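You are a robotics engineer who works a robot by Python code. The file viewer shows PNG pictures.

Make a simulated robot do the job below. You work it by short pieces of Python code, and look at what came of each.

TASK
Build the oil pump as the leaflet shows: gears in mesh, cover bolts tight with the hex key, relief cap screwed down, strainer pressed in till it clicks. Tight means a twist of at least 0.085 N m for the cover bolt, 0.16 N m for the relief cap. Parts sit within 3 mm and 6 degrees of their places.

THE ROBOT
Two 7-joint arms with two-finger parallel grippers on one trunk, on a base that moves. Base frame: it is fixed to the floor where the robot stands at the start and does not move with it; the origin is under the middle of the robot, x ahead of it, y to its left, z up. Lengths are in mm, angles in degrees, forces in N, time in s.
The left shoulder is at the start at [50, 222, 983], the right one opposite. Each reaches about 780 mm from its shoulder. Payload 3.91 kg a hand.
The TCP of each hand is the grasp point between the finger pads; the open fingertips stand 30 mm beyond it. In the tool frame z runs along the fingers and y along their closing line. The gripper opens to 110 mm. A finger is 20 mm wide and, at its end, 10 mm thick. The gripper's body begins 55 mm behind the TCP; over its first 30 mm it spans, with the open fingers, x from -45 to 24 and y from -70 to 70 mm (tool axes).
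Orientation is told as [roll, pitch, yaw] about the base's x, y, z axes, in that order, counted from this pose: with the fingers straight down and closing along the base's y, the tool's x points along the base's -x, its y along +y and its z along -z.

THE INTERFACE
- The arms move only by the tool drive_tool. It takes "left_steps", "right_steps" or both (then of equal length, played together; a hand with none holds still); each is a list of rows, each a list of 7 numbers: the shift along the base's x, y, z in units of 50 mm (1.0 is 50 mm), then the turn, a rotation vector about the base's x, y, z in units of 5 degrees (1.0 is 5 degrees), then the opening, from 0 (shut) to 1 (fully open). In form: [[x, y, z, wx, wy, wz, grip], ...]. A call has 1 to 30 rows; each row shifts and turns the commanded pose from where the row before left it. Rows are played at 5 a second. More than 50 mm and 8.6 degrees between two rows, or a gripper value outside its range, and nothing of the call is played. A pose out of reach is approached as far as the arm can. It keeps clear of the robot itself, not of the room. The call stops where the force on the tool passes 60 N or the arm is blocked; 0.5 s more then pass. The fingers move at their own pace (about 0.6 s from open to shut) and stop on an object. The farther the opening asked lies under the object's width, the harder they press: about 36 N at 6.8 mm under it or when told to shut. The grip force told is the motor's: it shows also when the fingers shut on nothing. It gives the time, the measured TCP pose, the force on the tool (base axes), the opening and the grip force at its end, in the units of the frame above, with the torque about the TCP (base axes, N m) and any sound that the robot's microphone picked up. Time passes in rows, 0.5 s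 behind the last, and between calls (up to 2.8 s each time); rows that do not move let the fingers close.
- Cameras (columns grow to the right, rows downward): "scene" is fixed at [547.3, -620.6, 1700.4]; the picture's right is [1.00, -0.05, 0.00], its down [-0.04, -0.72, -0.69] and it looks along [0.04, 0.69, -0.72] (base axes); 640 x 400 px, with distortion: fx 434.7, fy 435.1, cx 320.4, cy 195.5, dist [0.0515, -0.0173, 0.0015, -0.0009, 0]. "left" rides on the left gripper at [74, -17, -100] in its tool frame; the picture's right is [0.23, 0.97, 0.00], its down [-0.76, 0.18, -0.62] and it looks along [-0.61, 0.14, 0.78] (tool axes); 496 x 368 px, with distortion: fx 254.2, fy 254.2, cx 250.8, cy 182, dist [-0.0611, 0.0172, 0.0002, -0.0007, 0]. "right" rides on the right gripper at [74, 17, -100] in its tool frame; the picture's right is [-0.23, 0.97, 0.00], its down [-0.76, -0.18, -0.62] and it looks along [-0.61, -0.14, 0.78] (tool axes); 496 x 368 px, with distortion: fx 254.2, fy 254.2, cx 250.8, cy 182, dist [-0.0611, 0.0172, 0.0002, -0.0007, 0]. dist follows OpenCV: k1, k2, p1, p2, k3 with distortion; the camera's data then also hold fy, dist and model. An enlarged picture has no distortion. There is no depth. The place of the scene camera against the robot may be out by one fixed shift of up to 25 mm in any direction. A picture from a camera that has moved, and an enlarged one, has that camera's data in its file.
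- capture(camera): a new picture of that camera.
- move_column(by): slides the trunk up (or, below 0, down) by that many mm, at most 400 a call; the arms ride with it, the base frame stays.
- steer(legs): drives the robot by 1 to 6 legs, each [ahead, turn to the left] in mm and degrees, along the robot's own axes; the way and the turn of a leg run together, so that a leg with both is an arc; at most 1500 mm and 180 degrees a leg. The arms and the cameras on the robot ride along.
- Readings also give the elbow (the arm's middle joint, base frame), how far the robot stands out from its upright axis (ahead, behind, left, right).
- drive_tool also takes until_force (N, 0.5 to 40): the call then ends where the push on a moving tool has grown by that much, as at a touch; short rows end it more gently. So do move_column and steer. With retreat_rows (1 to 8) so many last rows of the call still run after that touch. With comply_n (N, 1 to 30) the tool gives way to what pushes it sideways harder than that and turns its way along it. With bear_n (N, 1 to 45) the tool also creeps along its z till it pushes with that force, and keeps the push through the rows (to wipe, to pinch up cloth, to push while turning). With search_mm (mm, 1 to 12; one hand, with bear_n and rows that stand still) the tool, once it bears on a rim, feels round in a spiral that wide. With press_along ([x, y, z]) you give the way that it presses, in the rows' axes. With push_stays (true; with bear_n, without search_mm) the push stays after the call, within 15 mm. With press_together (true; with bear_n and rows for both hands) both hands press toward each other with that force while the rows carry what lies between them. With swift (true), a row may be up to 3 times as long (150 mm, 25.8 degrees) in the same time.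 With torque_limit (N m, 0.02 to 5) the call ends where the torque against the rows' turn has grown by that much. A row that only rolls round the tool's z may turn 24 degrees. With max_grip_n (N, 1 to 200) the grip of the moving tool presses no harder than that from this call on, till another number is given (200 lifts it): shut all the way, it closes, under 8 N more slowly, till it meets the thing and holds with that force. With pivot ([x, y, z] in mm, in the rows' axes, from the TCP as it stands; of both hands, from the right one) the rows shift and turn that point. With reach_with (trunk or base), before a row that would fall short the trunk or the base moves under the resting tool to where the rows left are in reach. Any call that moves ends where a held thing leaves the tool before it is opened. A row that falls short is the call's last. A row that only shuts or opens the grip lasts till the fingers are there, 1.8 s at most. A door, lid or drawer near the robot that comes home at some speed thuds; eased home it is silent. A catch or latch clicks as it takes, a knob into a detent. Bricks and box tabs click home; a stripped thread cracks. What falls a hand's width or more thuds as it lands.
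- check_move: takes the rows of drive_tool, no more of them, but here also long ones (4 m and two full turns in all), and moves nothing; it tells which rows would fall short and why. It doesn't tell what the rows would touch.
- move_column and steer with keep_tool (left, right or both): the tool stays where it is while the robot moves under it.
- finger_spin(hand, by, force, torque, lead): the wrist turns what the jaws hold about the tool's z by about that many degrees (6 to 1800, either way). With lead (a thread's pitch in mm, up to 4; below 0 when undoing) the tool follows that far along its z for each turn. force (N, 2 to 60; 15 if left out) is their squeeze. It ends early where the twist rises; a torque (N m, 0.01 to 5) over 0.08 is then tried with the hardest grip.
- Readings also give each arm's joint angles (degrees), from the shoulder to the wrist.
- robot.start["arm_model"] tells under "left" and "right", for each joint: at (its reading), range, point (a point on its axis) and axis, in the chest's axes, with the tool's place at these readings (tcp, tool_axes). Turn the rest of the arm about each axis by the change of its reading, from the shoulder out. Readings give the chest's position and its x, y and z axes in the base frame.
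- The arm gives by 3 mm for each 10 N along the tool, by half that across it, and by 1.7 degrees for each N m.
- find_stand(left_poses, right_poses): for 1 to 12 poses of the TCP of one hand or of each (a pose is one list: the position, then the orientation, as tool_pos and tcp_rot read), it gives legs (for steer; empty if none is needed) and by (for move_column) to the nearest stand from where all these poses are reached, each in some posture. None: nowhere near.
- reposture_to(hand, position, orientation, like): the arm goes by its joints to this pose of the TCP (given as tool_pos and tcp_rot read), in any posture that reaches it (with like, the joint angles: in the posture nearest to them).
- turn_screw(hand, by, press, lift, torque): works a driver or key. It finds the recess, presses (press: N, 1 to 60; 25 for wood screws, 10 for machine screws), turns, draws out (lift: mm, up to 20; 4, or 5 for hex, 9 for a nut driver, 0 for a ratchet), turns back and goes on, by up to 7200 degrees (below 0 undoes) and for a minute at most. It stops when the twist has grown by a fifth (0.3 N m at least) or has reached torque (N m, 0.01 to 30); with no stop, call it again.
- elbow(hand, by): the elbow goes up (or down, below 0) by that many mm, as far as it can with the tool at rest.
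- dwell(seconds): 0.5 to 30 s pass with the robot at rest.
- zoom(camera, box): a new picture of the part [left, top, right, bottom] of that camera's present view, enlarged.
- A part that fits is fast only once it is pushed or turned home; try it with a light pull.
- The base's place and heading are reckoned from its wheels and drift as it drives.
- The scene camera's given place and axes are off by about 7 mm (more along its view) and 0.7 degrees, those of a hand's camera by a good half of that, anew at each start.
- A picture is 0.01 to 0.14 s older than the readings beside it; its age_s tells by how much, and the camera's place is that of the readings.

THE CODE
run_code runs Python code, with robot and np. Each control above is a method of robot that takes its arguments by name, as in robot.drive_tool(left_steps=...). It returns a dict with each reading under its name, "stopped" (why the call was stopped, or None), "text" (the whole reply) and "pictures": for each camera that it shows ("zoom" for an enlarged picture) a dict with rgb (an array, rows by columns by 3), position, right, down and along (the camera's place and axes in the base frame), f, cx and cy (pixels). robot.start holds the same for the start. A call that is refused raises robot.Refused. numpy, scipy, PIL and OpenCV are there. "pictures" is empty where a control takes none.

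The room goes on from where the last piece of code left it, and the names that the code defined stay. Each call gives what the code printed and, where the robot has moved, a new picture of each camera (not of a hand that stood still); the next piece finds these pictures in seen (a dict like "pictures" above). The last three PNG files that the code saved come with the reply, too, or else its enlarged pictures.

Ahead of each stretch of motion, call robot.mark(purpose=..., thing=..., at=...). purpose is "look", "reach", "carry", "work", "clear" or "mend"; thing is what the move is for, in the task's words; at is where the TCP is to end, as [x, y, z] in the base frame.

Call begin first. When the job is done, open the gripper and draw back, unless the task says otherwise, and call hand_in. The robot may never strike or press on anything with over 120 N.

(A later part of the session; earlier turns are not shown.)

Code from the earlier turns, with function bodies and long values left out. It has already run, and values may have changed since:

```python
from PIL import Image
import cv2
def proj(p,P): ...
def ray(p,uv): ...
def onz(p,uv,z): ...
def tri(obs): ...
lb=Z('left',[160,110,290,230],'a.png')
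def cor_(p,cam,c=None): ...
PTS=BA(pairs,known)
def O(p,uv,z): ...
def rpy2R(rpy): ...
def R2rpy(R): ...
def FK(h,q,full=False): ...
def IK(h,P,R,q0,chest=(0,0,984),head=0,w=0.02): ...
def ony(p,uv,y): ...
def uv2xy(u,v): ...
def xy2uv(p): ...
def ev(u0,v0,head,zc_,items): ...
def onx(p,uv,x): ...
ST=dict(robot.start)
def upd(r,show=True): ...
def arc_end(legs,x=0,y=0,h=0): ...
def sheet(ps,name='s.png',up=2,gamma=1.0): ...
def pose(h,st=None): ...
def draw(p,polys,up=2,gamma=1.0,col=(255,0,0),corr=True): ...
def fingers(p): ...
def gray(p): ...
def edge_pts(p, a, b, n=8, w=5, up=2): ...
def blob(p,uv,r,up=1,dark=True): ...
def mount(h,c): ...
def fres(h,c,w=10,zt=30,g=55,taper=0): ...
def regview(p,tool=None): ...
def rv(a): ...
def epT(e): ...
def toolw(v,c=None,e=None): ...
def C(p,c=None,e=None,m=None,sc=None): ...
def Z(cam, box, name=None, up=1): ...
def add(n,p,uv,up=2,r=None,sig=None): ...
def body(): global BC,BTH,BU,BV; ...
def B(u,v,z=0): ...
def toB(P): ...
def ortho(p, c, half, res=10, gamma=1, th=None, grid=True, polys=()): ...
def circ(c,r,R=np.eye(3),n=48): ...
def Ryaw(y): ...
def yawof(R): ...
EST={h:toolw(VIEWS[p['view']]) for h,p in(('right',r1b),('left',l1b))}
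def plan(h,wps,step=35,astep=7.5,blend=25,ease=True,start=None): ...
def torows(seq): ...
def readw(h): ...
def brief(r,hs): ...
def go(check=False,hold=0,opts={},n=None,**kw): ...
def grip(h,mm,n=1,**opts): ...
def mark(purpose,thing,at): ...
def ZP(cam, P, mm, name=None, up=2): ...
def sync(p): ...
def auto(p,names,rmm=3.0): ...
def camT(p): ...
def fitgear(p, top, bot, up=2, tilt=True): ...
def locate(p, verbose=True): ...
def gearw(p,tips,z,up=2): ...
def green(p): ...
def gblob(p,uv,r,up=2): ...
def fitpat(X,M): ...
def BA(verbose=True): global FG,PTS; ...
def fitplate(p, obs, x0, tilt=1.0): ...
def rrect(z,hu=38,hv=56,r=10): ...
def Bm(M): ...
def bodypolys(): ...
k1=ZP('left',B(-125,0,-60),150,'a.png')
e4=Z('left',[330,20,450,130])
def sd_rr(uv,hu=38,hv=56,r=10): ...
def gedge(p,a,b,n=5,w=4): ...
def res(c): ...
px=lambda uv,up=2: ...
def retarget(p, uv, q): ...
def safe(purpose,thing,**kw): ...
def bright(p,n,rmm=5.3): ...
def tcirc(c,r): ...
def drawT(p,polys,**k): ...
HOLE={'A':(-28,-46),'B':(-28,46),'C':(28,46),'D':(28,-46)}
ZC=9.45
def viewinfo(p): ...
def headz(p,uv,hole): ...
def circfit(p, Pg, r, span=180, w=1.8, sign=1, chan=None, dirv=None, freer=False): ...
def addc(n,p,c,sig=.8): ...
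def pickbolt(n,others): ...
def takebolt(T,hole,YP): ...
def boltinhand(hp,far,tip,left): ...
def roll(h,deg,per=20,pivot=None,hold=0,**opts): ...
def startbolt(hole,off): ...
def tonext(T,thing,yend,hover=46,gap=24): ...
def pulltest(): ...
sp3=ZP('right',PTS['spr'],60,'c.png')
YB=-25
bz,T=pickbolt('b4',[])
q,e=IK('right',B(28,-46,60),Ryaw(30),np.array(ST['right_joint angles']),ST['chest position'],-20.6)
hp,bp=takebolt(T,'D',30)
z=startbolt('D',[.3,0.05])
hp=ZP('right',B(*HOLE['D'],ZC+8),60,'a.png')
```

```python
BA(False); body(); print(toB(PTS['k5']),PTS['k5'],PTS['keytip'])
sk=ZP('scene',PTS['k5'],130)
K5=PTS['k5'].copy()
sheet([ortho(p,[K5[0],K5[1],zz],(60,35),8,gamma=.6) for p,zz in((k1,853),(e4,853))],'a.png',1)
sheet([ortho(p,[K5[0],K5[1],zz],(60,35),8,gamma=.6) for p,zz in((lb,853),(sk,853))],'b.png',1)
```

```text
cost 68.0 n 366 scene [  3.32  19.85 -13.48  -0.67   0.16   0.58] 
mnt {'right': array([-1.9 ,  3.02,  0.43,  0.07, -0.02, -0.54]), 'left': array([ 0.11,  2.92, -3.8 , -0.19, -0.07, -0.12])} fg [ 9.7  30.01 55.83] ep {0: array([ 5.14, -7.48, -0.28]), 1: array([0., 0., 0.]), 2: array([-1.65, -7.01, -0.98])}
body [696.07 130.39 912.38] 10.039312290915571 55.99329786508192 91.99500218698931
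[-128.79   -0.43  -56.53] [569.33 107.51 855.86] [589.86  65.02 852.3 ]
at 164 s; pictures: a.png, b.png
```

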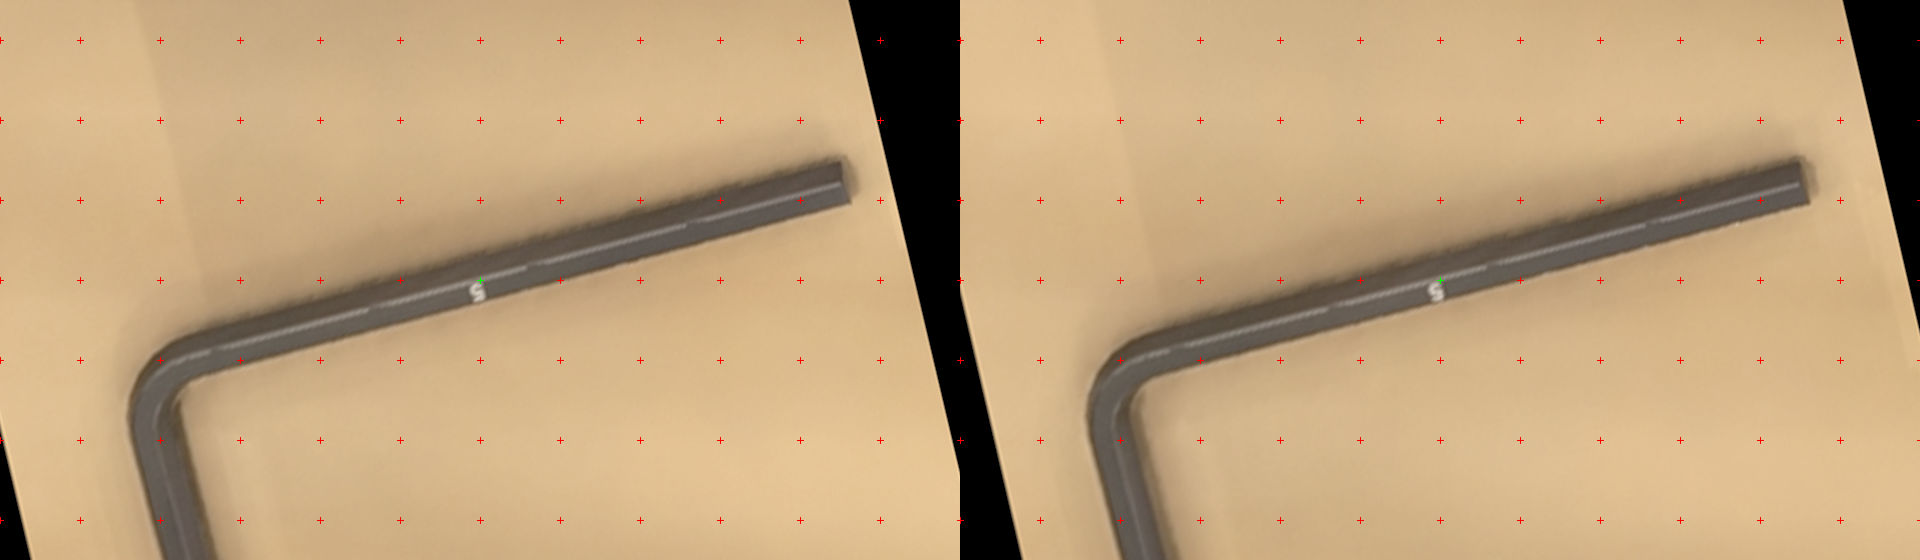

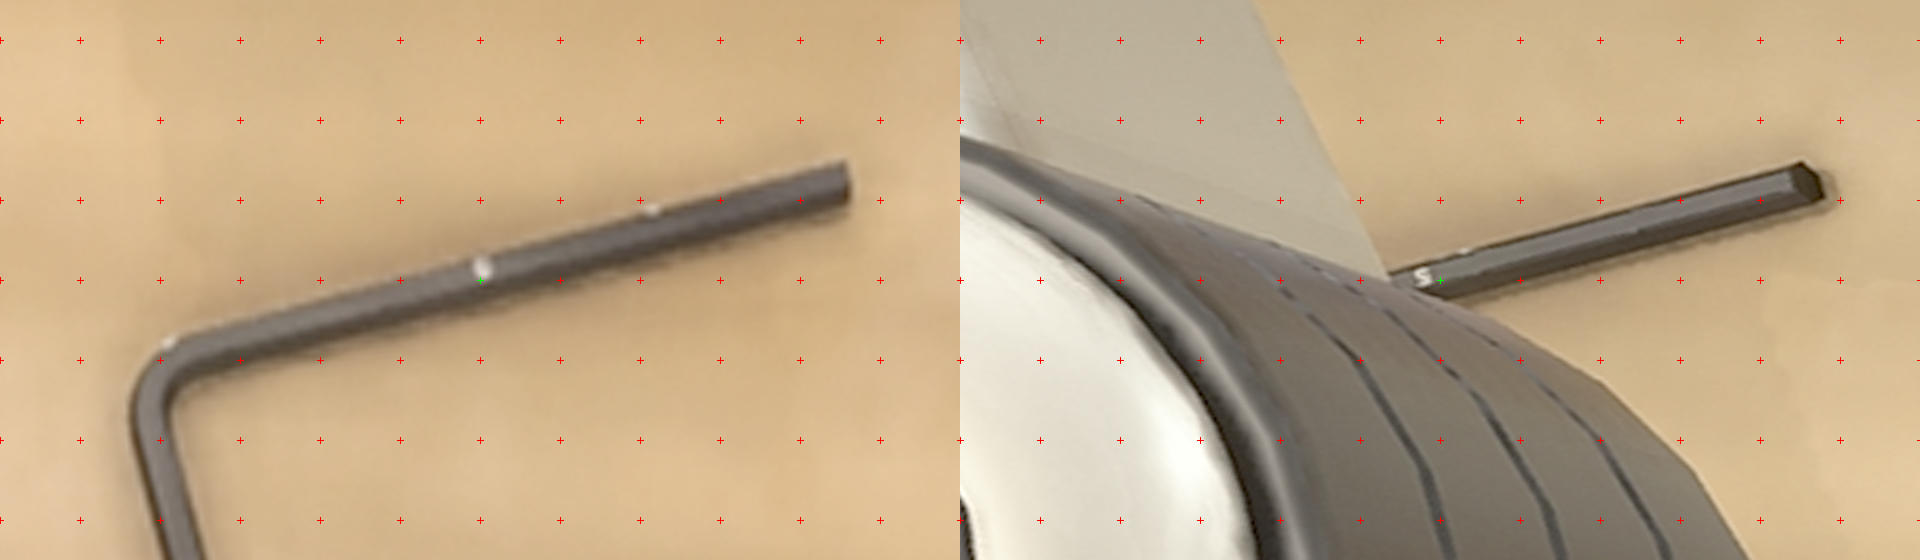

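```python
KPH=BTH-90+14.8; dL=np.array([np.cos(np.radians(KPH)),np.sin(np.radians(KPH)),0]); KM=np.r_[K5[:2],853.0]
KTIP=KM+47.3*dL; KCOR=KM-43.6*dL; KG=KTIP-20*dL
def RA(phi,al):
    h=np.array([np.cos(np.radians(phi)),np.sin(np.radians(phi)),0]); a=np.radians(al)
    x=-(np.cos(a)*h-[0,0,np.sin(a)]); z=-np.sin(a)*h-[0,0,np.cos(a)]; return np.stack([x,np.cross(z,x),z],1)
def handover(G,phi,al):
    Ra=RA(phi,al); Pa=G-Ra[:,2]*28.2; Rb_=np.stack([Ra[:,1],-Ra[:,2],-Ra[:,0]],1); Pb=G+Ra[:,0]*(71-10); return Pa,Ra,Pb,Rb_
ch=ST['chest position']; qr=np.array([95,25,-100,100,-85,80,-40.]); ql=np.array(ST['left_joint angles'])
print('pick',IK('right',KG+[0,0,28],Ryaw(KPH),qr,ch,-19.7))
for G,phi,al in [((620,110,990),-100,50),((620,110,990),-110,55),((640,130,1000),-90,50),((620,110,990),-80,55)]:
    Pa,Ra,Pb,Rb_=handover(np.array(G,float),phi,al)
    print(G,phi,al,IK('right',Pa,Ra,qr,ch,-19.7),IK('left',Pb,Rb_,ql,ch,-19.7),IK('left',Pb-Rb_[:,2]*60,Rb_,ql,ch,-19.7),R2rpy(Rb_))
```

```text
pick (array([  85.22,   19.87, -105.23,  112.21, -100.79,   76.23,  -40.29]), np.float64(0.0005618920544090376))
(620, 110, 990) -100 50 (array([ 68.99,  42.91, -73.44, 114.72, -74.65,  55.89, -38.07]), np.float64(0.0003575559080259575)) (array([ 82.23,  52.14, -79.14, 128.83, -87.62,  56.76,  85.12]), np.float64(0.004435502933795579)) (array([ 89.3 ,  60.09, -76.45, 129.99, -74.73,  60.7 ,  79.03]), np.float64(0.006303915894204073)) [ 40.   0. 170.]
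(620, 110, 990) -110 55 (array([ 61.65,  46.91, -69.35, 121.53, -84.64,  47.92, -26.92]), np.float64(0.0008101487641091584)) (array([ 85.75,  47.13, -80.29, 121.75, -78.92,  63.52,  72.37]), np.float64(0.0007630727662036951)) (array([ 95.97,  53.33, -81.78, 121.19, -66.95,  66.67,  66.94]), np.float64(0.009186389128174953)) [ 35.   0. 160.]
(640, 130, 1000) -90 50 (array([ 75.01,  34.37, -77.24, 103.17, -64.6 ,  61.24, -50.51]), np.float64(0.00010778343119051779)) (array([ 81.29,  56.89, -75.7 , 132.63, -92.5 ,  58.51,  95.73]), np.float64(0.004195473800739335)) (array([ 94.18,  65.78, -78.69, 134.2 , -77.59,  59.56,  89.2 ]), np.float64(0.003006716974813105)) [ 40.   0. 180.]
(620, 110, 990) -80 55 (array([ 73.25,  36.41, -78.63,  98.63, -53.37,  67.22, -68.43]), np.float64(0.00021520594089150154)) (array([  97.43,   46.88,  -91.94,  136.19, -102.89,   58.67,  124.4 ]), np.float64(0.004898763132123267)) (array([104.9 ,  54.5 , -86.75, 139.37, -88.81,  61.99, 118.94]), np.float64(0.009040061139199572)) [  35.    0. -170.]
at 164 s; pictures: none, as the robot has not moved
```

```python
P,R=EST['right']; y0=yawof(R)-360; ys=np.linspace(y0,KPH,11); T=KG
mark('clear','cover bolt',P+[0,0,40]); grip('right',20)
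wr=[(P+[0,0,42],ys[1],22),(P*.55+T*.45+[0,0,90],ys[5],24),(T+[0,0,120],ys[8.5.__int__()],24),(T+[0,0,56],KPH,24)]
safe('reach','hex key',right=wr,blend=25,astep=16,opts=dict(swift=True))
kp=ZP('right',KM,130,'a.png'); viewinfo(kp)
Image.fromarray(ortho(kp,KM,(60,45),10,gamma=.6,th=KPH+90)).save('b.png')
```

```text
t 165.3 stopped: None
  | right joints allow a turn about the tool's z of: [10.0, -330.0]
  right read [733.06  91.29 956.5 ] B [ 29.61 -44.95  44.12] rpy [ 0.4  -0.1  67.52] read-est [-0.05  0.27 -1.6 ] gap 20.0 gf 0.1
     F [-0.4, 0.2, -0.4] [-0.4, -0.01, -0.61] T [0.02, -0.01, 0.03] q [80.9, 2.9, -81.4, 71.3, -100.9, 94.8, 159.2]
t 168.9 stopped: None
  | right joints allow a turn about the tool's z of: [220.0, -130.0]
  right read [579.48  81.6  910.8 ] B [-123.31  -27.71   -1.58] rpy [ -0.3   -0.1  -65.18] read-est [-1.32 -1.13  1.8 ] gap 23.3 gf 0.0
     F [0.0, 0.4, 0.3] None T [-0.02, -0.01, 0.0] q [78.8, 20.8, -93.1, 113.3, -102.3, 88.0, -42.4]
view tool [-123.31  -27.71   -1.58] cam [-122.43  -29.32   -2.78] avg [-122.87  -28.51   -2.18] [ -0.21  -0.19 -65.29]
at 169 s; pictures: scene, right, a.png, b.png
```

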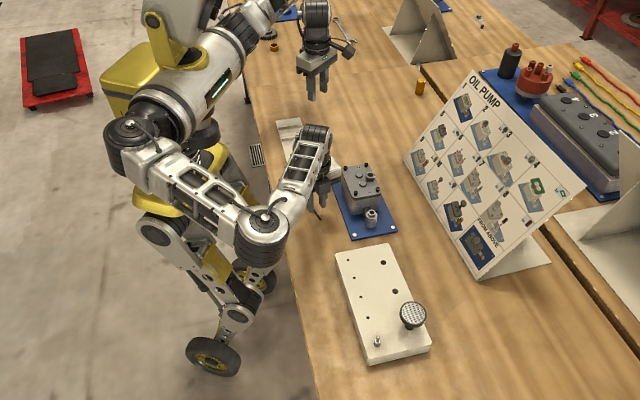

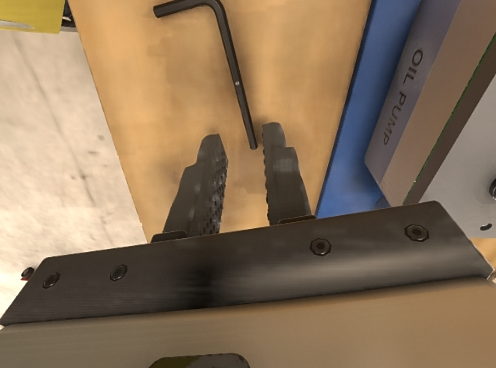

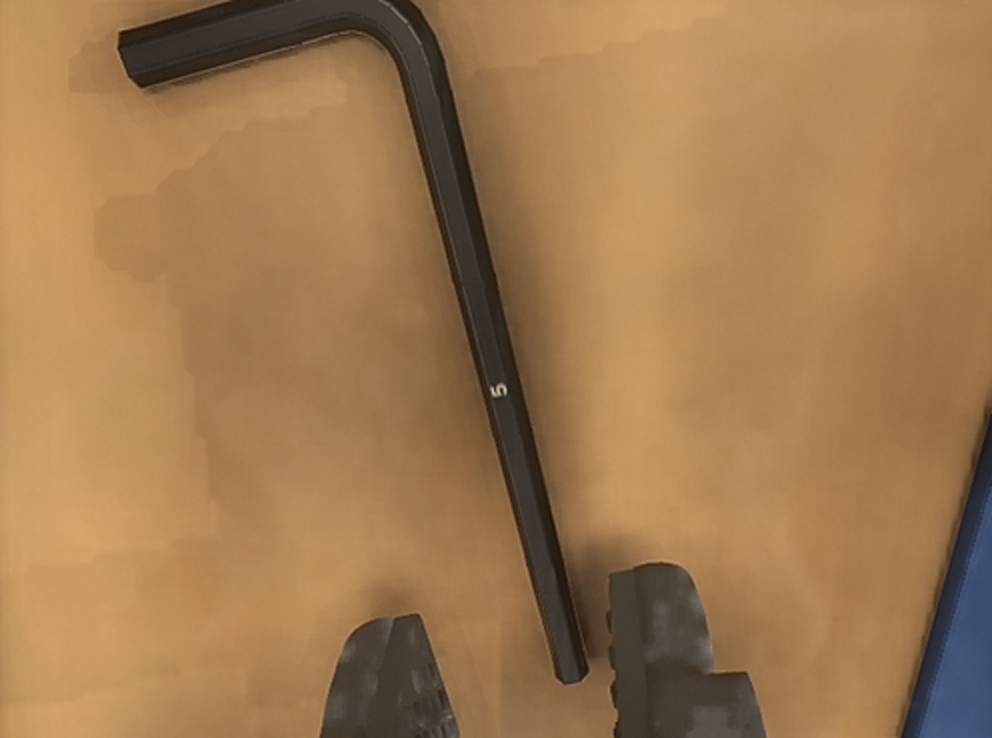

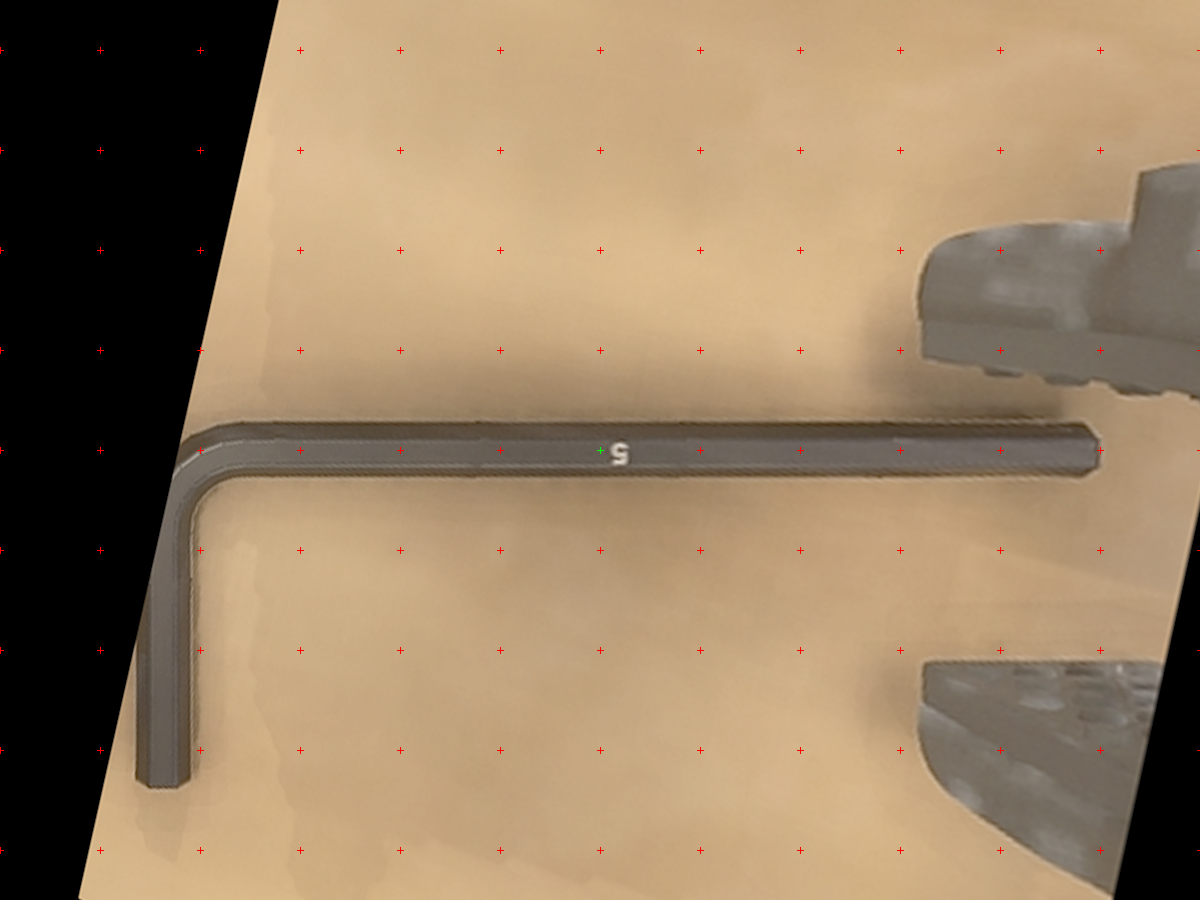

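```python
sync(kp); KTIP=KM+48.2*dL; KG=KTIP-20*dL
mark('reach','hex key',KG+[0,0,28])
go(right=[(KG+[0,0,34],KPH,18)],step=10)
r=go(right=[(KG+[0,0,25.5],KPH,18)],step=1.5,ease=False,opts=dict(until_force=2.5))
print(EST['right'][0])
```

```text
t 170.1 stopped: None
  | right joints allow a turn about the tool's z of: [230.0, -130.0]
  right read [579.7  83.  886.7] B [-122.85  -26.38  -25.68] rpy [ -0.2    0.4  -65.08] read-est [-1.47  1.08 -0.3 ] gap 18.3 gf 0.1
     F [0.0, -0.2, 0.2] None T [0.03, 0.01, -0.01] q [76.4, 20.6, -95.0, 111.7, -105.1, 85.6, -43.3]
t 172.1 stopped: stopped in row 6 (right hand): the force on the tool changed by as much as was asked; the commanded pose now lies on the row's line, as far along as the tool got
  | right joints allow a turn about the tool's z of: [230.0, -130.0]
  | stopped in row 6 (right hand): the force on the tool changed by as much as was asked; the commanded pose now lies on the row's line, as far along as the tool got
  right read [581.48  82.07 880.2 ] B [-121.25  -27.6   -32.18] rpy [ -0.1    0.4  -65.08] read-est [0.31 0.15 1.7 ] gap 18.1 gf 0.1
     F [-0.1, -0.3, 0.0] None T [0.0, 0.02, 0.01] q [75.8, 20.5, -95.5, 111.2, -105.9, 85.0, -43.5]
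  est reset right
[581.48  82.07 880.2 ]
at 172 s; pictures: scene, right
```

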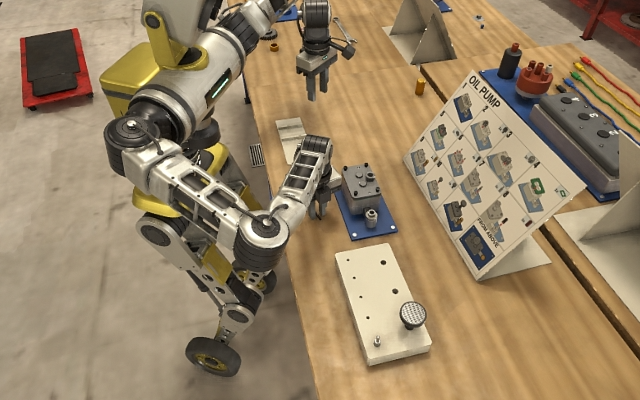

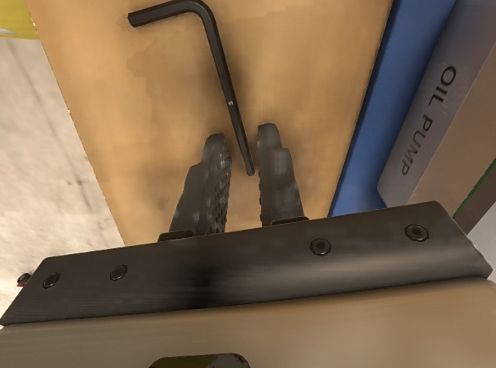

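```python
grip('right',0,max_grip_n=25)
k2=Z('right',[100,0,340,185],'a.png',2)
def orthoT(p,z,xr,yr,res=10,gamma=.6):
    q=camT(p); X,Y=np.meshgrid(np.arange(xr[1],xr[0],-1/res),np.arange(yr[1],yr[0],-1/res))
    uv=proj(q,np.c_[X.ravel(),Y.ravel(),np.full(X.size,z)]).astype(np.float32).reshape(*X.shape,2)
    im=cv2.remap(p['rgb'],uv[...,0],uv[...,1],cv2.INTER_CUBIC); im=np.ascontiguousarray((255*(im/255.)**gamma).astype(np.uint8))
    for x in range(int(np.ceil(xr[0]/10))*10,int(xr[1])+1,10):
        for y in range(int(np.ceil(yr[0]/10))*10,int(yr[1])+1,10):
            cv2.drawMarker(im,(int((xr[1]-x)*res),int((yr[1]-y)*res)),(255,0,0) if x or y else (0,255,0),cv2.MARKER_CROSS,7,1)
    return im
Image.fromarray(orthoT(k2,27.4,(-30,90),(-45,25))).save('b.png')
```

```text
t 172.8 stopped: None
  | right joints allow a turn about the tool's z of: [230.0, -130.0]
  right read [581.49  82.17 880.2 ] B [-121.23  -27.5   -32.18] rpy [ -0.1    0.4  -65.08] read-est [0.  0.1 0. ] gap 4.5 gf 25.6
     F [0.3, 1.0, -0.3] [-0.31, 0.34, -0.45] T [-0.01, 0.01, 0.03] q [75.8, 20.5, -95.5, 111.2, -105.9, 85.0, -43.5]
at 173 s; pictures: scene, right, a.png, b.png
```

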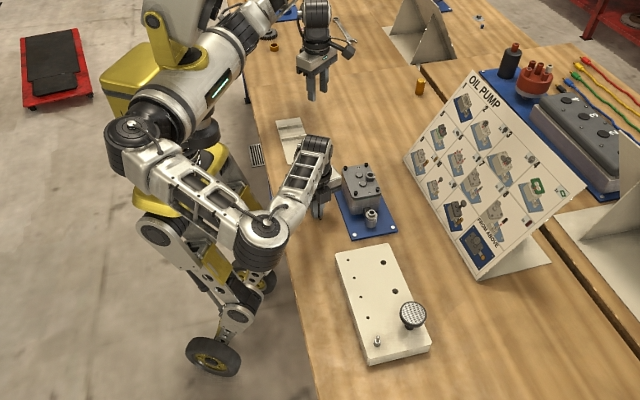

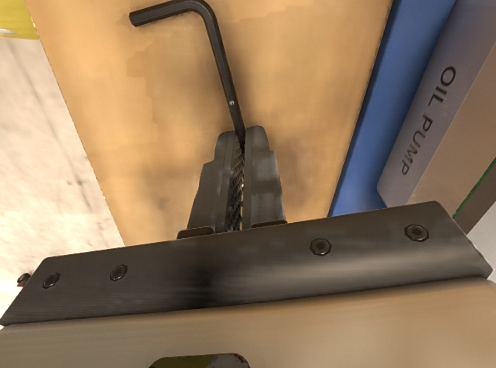

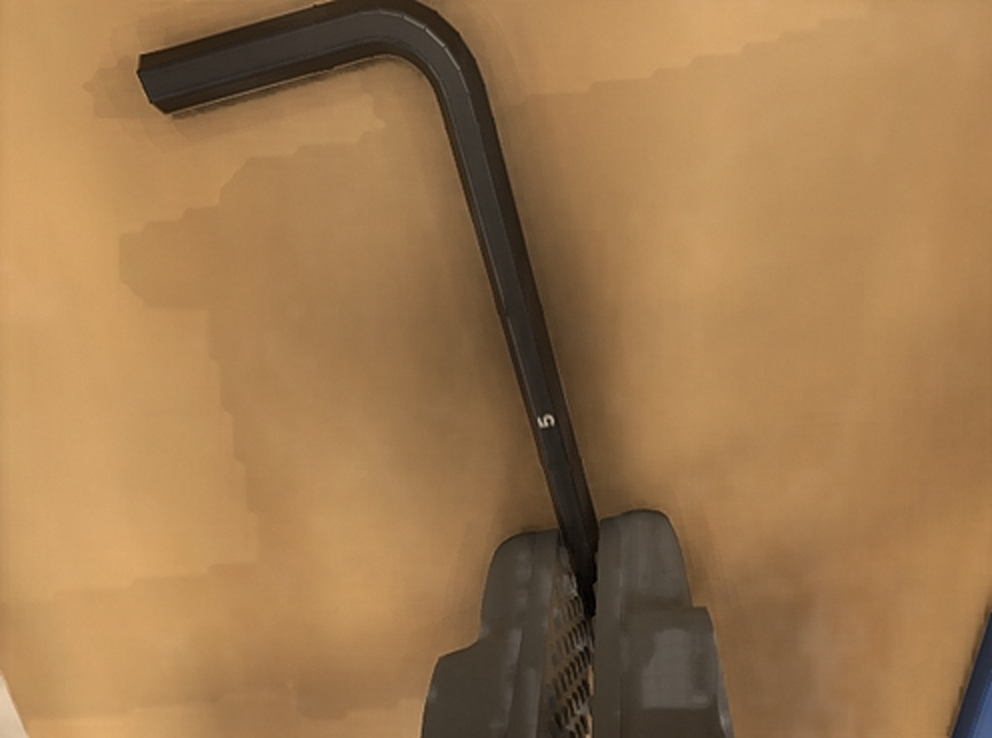

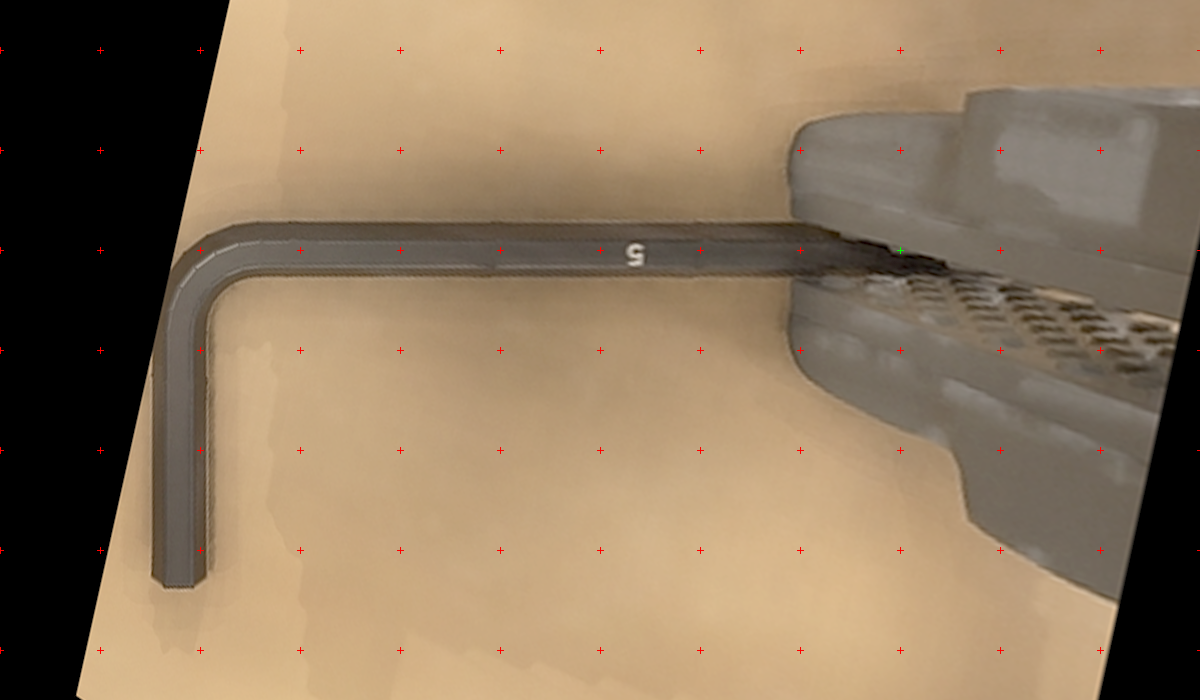

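```python
KPICK=EST['right']; P,R=KPICK
G=np.array([625,110,990.]); Ra=RA(-105,50); Pa=G-Ra[:,2]*27.4; Rb_=np.stack([Ra[:,1],-Ra[:,2],-Ra[:,0]],1); Pb=G+Ra[:,0]*62
wr=[(P+[0,0,45],),(Pa,Ra)]
wl=[(Pb-Rb_[:,2]*110,Rb_,22),(Pb-Rb_[:,2]*58,Rb_,22)]
safe('carry','hex key',right=wr,left=wl,blend=25,step=25,astep=6.5)
k3=Z('right',[100,0,340,185]); k4=ZP('left',G+Ra[:,0]*55,130); sheet([k3,k4],'a.png',2,gamma=.8)
Image.fromarray(orthoT(k3,27.4,(-30,90),(-45,25))).save('b.png')
```

```text
t 176.0 stopped: None
  | left joints allow a turn about the tool's z of: [240.0, -130.0]
  | right joints allow a turn about the tool's z of: [290.0, -140.0]
  left read [ 646.86  185.47 1079.5 ] B [-38.85  62.82 167.12] rpy [ 40.    -0.1  164.72] read-est [ 1.89  0.96 -2.43] gap 23.1 gf 0.1
     F [0.3, 0.0, -0.1] None T [-0.01, 0.01, 0.03] q [116.0, 59.7, -107.7, 125.9, -59.4, 49.9, 62.6]
  right read [ 618.82   89.83 1007.5 ] B [-83.13 -26.47  95.12] rpy [   0.2    49.9  -104.98] read-est [-0.75  0.11 -0.11] gap 4.5 gf 21.9
     F [-0.6, 0.3, -0.1] None T [-0.02, 0.01, -0.05] q [64.0, 41.2, -68.0, 116.8, -82.9, 57.1, -29.8]
at 176 s; pictures: scene, right, left, a.png, b.png
```

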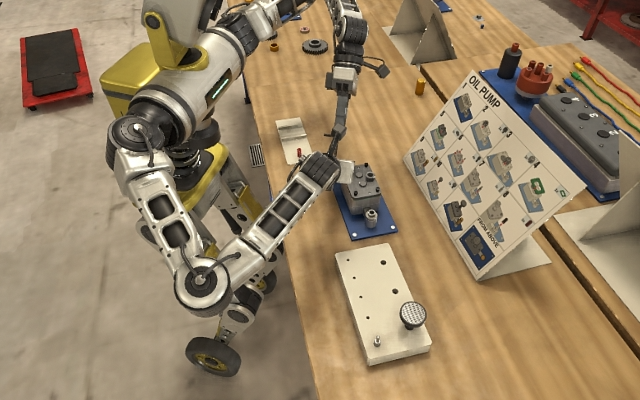

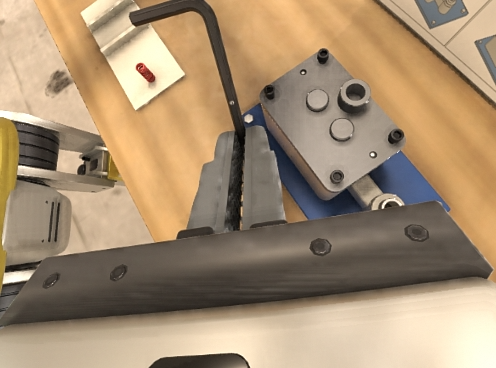

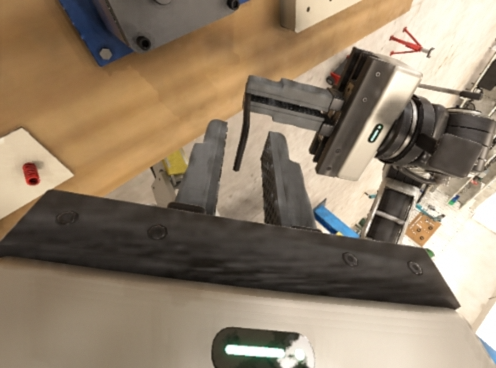

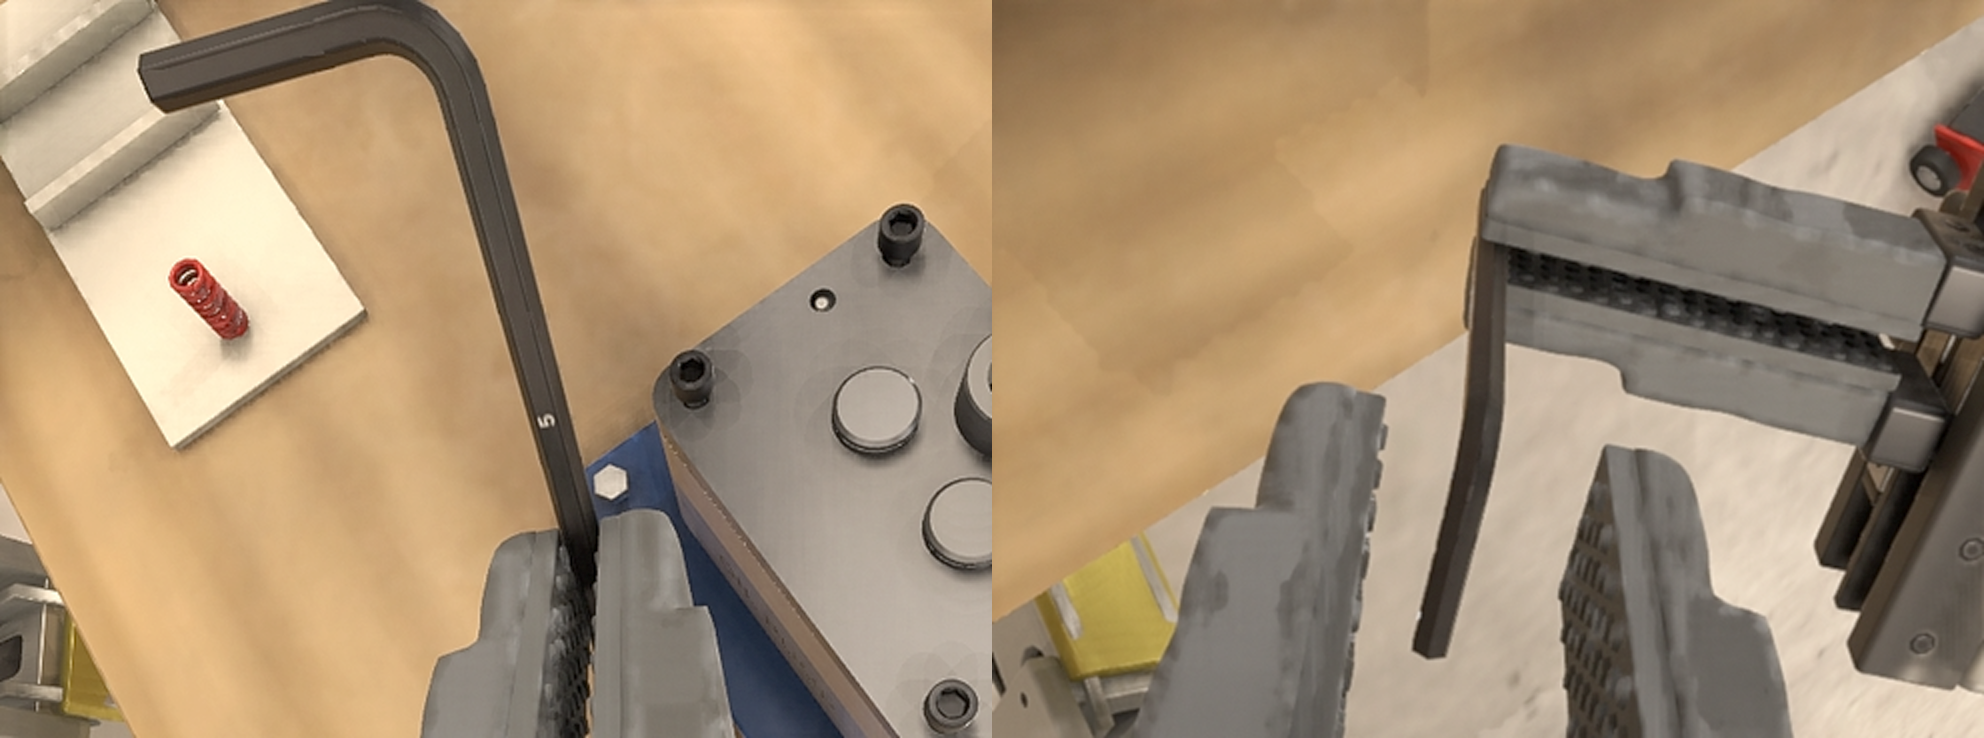

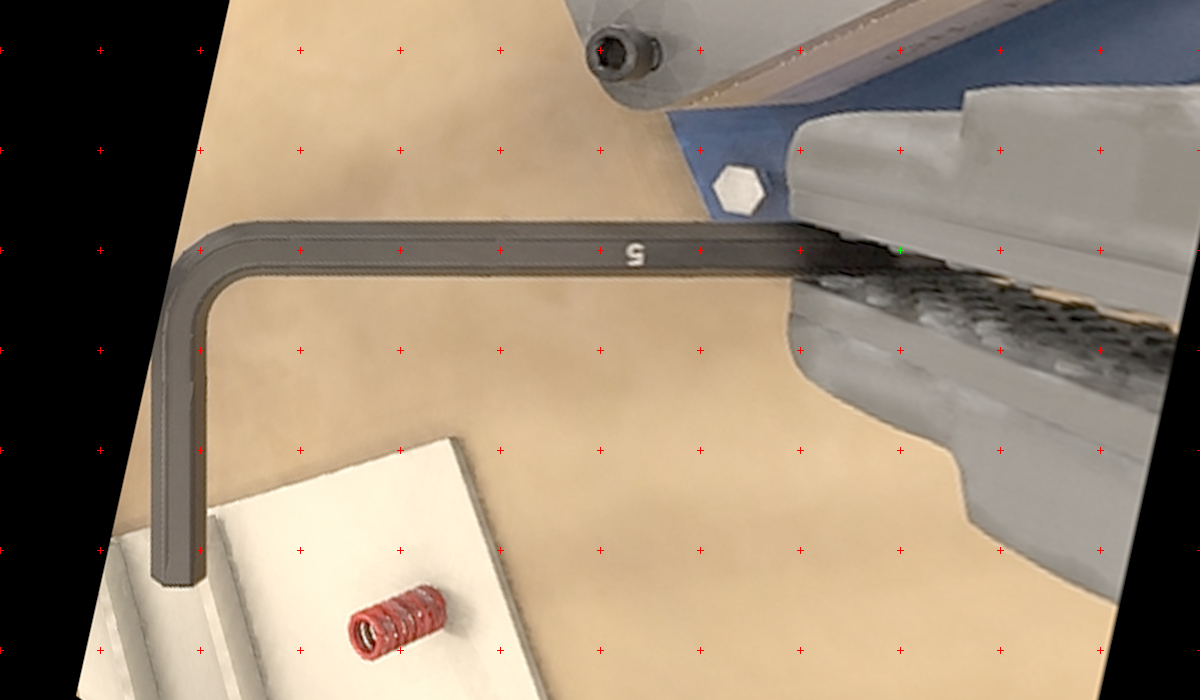

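```python
add('pbB',k3,(610,482)); add('dP',k3,(822,302)); add('spr',k3,(189,278),sig=1.5)
k5r=Z('right',[300,60,440,215],'c.png',2)
l5=Z('left',[60,0,260,120]); l6=Z('left',[0,130,90,200]); sheet([l5,l6],'a.png')
locate(k3); sync(k4); viewinfo(k4)
def keymodel(P,Rk):
    # Rk columns: along the long leg (corner to tip), along the short leg, normal; P: corner
    out=[]
    for a in np.radians(np.arange(0,360,60)):
        s,n=2.887*np.cos(a),2.5/np.sin(np.pi/3)*np.sin(a)
        out.append(P+np.array([[92,s,n],[8,s,n]])@Rk.T); out.append(P+np.array([[s,33,n],[s,8,n]])@Rk.T)
    hexa=np.radians(np.arange(0,361,60))
    out.append(P+np.c_[92+0*hexa,2.887*np.cos(hexa),2.887*np.sin(hexa)]@Rk.T); out.append(P+np.c_[2.887*np.cos(hexa),33+0*hexa,2.887*np.sin(hexa)]@Rk.T)
    return out
PA,RA_=EST['right']; KP=PA+RA_@[72,0.1,27.4]; KR=np.stack([-RA_[:,0],-RA_[:,1],-RA_[:,2]],1)
k6=ZP('left',KP+KR[:,1]*10+KR[:,0]*20,85)
Image.fromarray(draw(k6,keymodel(KP,KR),gamma=.7)).save('b.png')
```

```text
located B [-83.65 -25.78  94.93] rpy [   0.08   49.98 -105.26] vs est [-1.38  0.7  -0.3 ] c [-0.78  0.63  0.67  0.04  0.02  0.  ] res 1.347686650837564
view tool [-38.85  62.82 167.12] cam [-40.17  61.98 170.17] avg [-39.51  62.4  168.64] [ 39.92  -0.11 164.89]
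at 176 s; pictures: c.png, a.png, b.png
```

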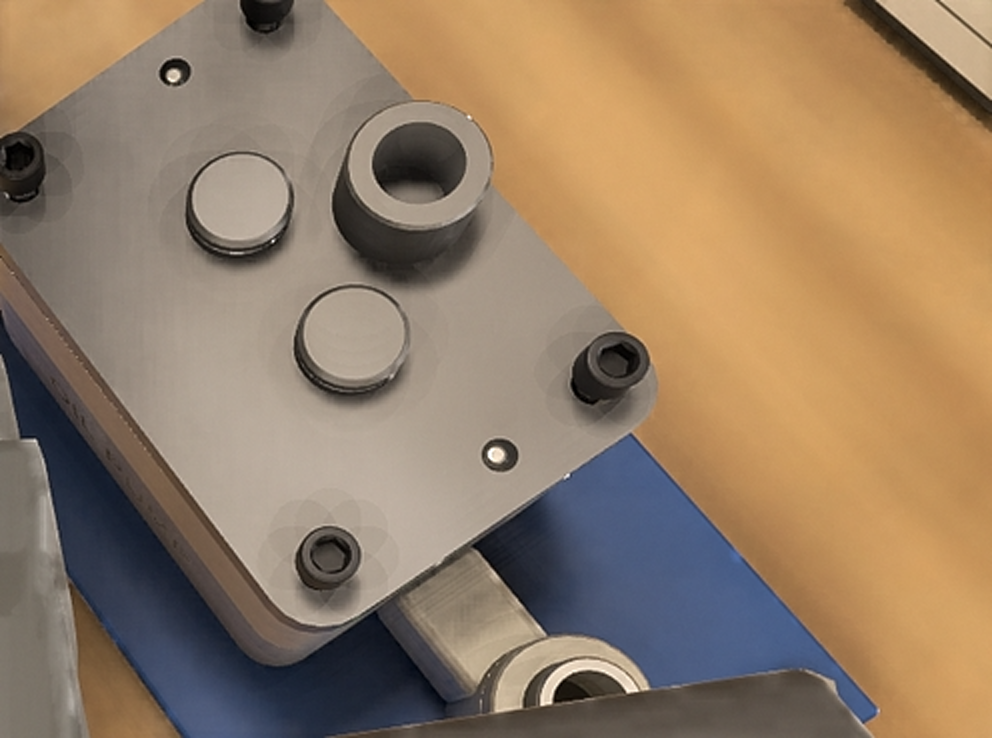

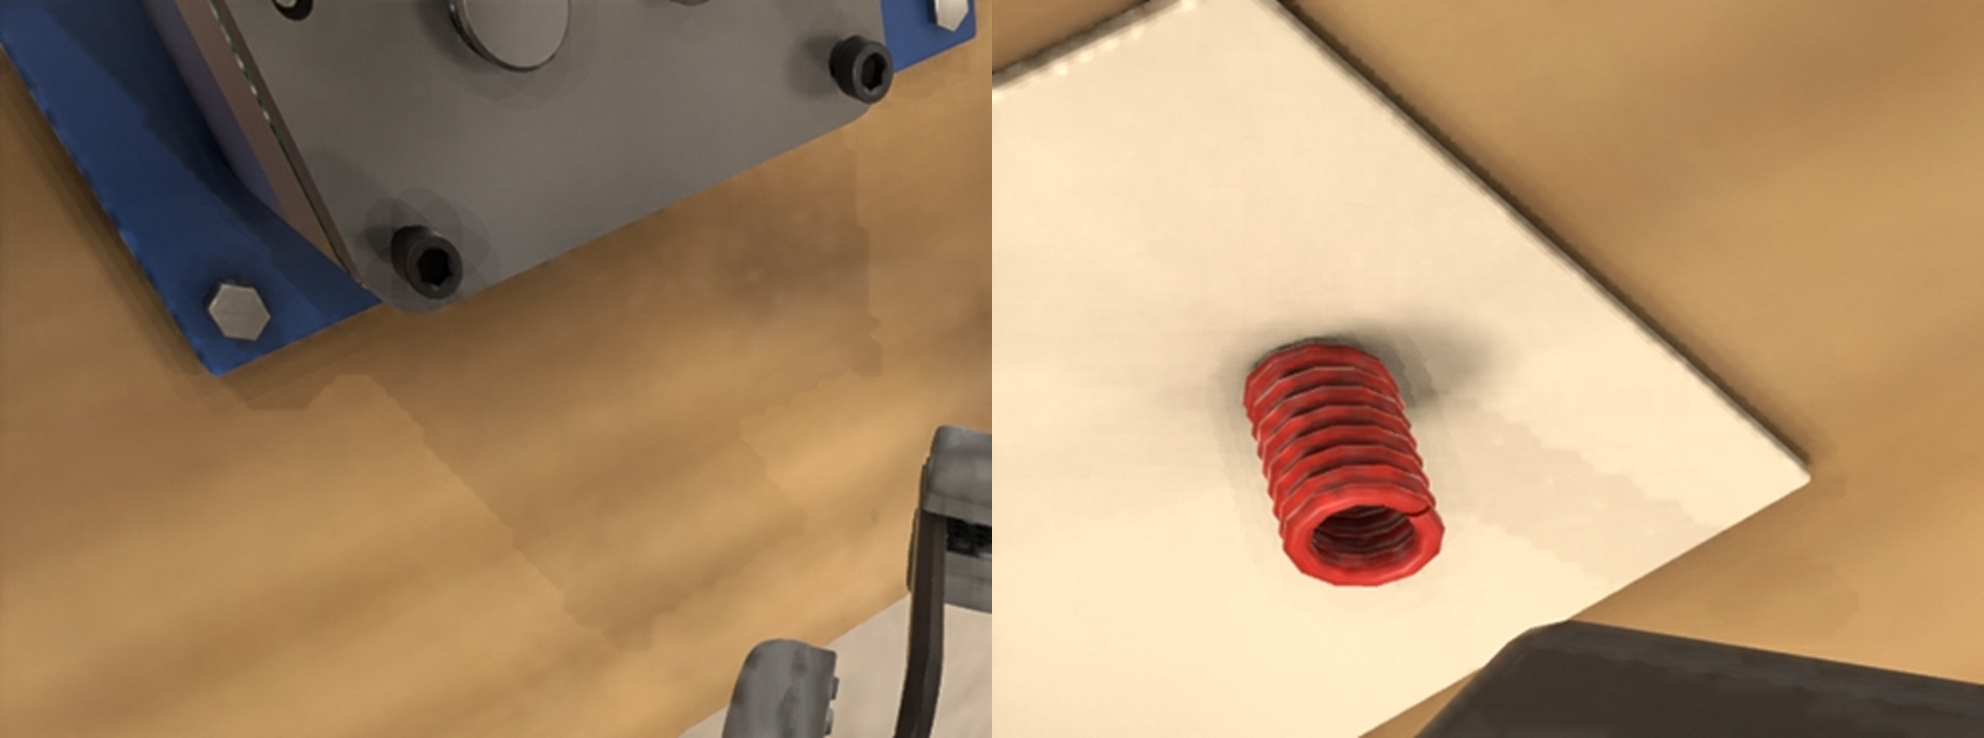

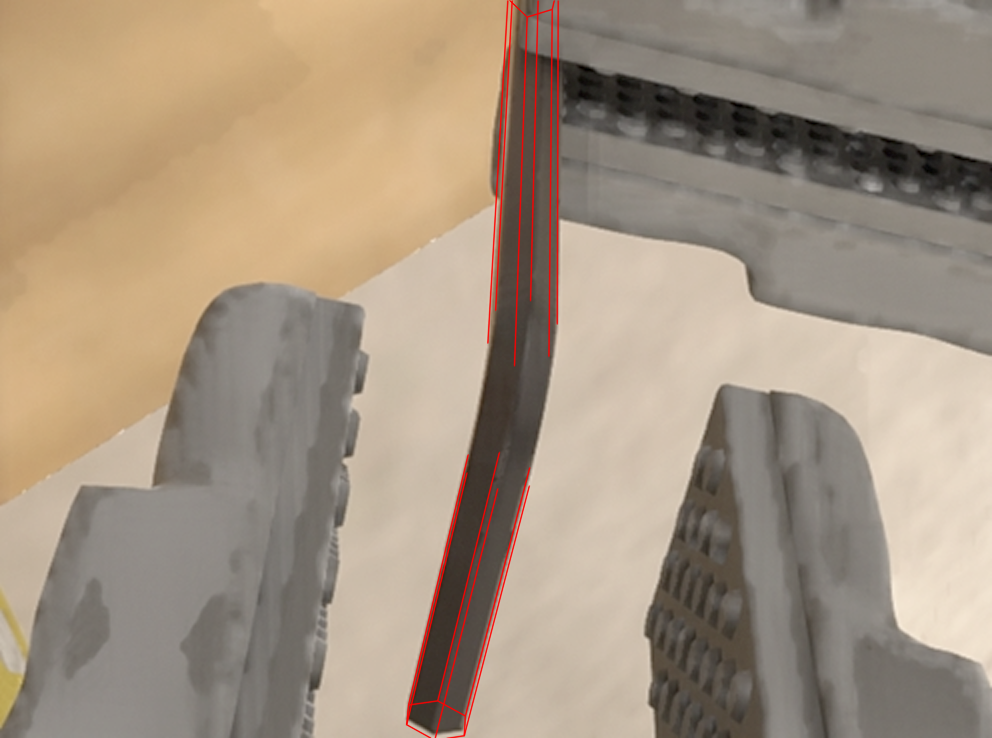

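```python
add('boss',k5r,(419.5,163)); add('dM',k5r,(496,454)); add('pbC',l5,(240,312)); add('spr',l6,(1364-992,540),sig=3)
locate(k3); locate(k4)
for k,uv in(('A',(330,553)),('D',(618,359))): headz(k5r,uv,k)
PA,RA_=EST['right']; KP=PA+RA_@[72,0.1,27.4]; KR=np.stack([-RA_[:,0],-RA_[:,1],-RA_[:,2]],1)
print(proj(C(k6),KP+KR@[0,33,0])*2+.5)
Rb_=np.stack([RA_[:,1],-RA_[:,2],-RA_[:,0]],1); Pb=KP+KR[:,0]*10
mark('reach','hex key',Pb); go(left=[(Pb-Rb_[:,2]*40,Rb_,20),(Pb,Rb_,16)],step=15,blend=5)
k7=Z('right',[130,0,320,150]); k8=ZP('left',KP+KR[:,0]*40,110); sheet([k7,k8],'a.png',2,gamma=.7)
Image.fromarray(orthoT(k7,27.4-8,(0,80),(-30,25),14)).save('b.png')
```

```text
located B [-83.65 -25.73  94.87] rpy [   0.08   49.98 -105.26] vs est [-0.    0.04 -0.06] c [-0.79  0.67  0.61  0.04  0.02  0.  ] res 1.3641965896733648
located B [ 36.38  58.76 174.59] rpy [ 38.57   0.75 166.81] vs est [75.36  9.64  5.94] c [75.19 10.93  5.94  1.12 -1.15  1.92] res 76.60638573972778
head top [-28.03 -45.92  18.57] above cover 9.124408834601969
head top [ 28.02 -46.15  18.71] above cover 9.261034088280713
[[ 476.53 1153.25]]
t 178.5 stopped: None
  | left joints allow a turn about the tool's z of: [260.0, -170.0]
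  left read [ 558.97  140.06 1030.8 ] B [-133.31   33.43  118.42] rpy [ 41.3   -0.8  162.82] read-est [-75.37  -9.07  -6.32] gap 16.0 gf 0.1
     F [0.2, -0.6, -0.2] None T [0.01, 0.01, 0.01] q [114.6, 46.3, -115.1, 137.8, -82.8, 31.9, 90.2]
  est reset left
at 178 s; pictures: scene, left, a.png, b.png
```

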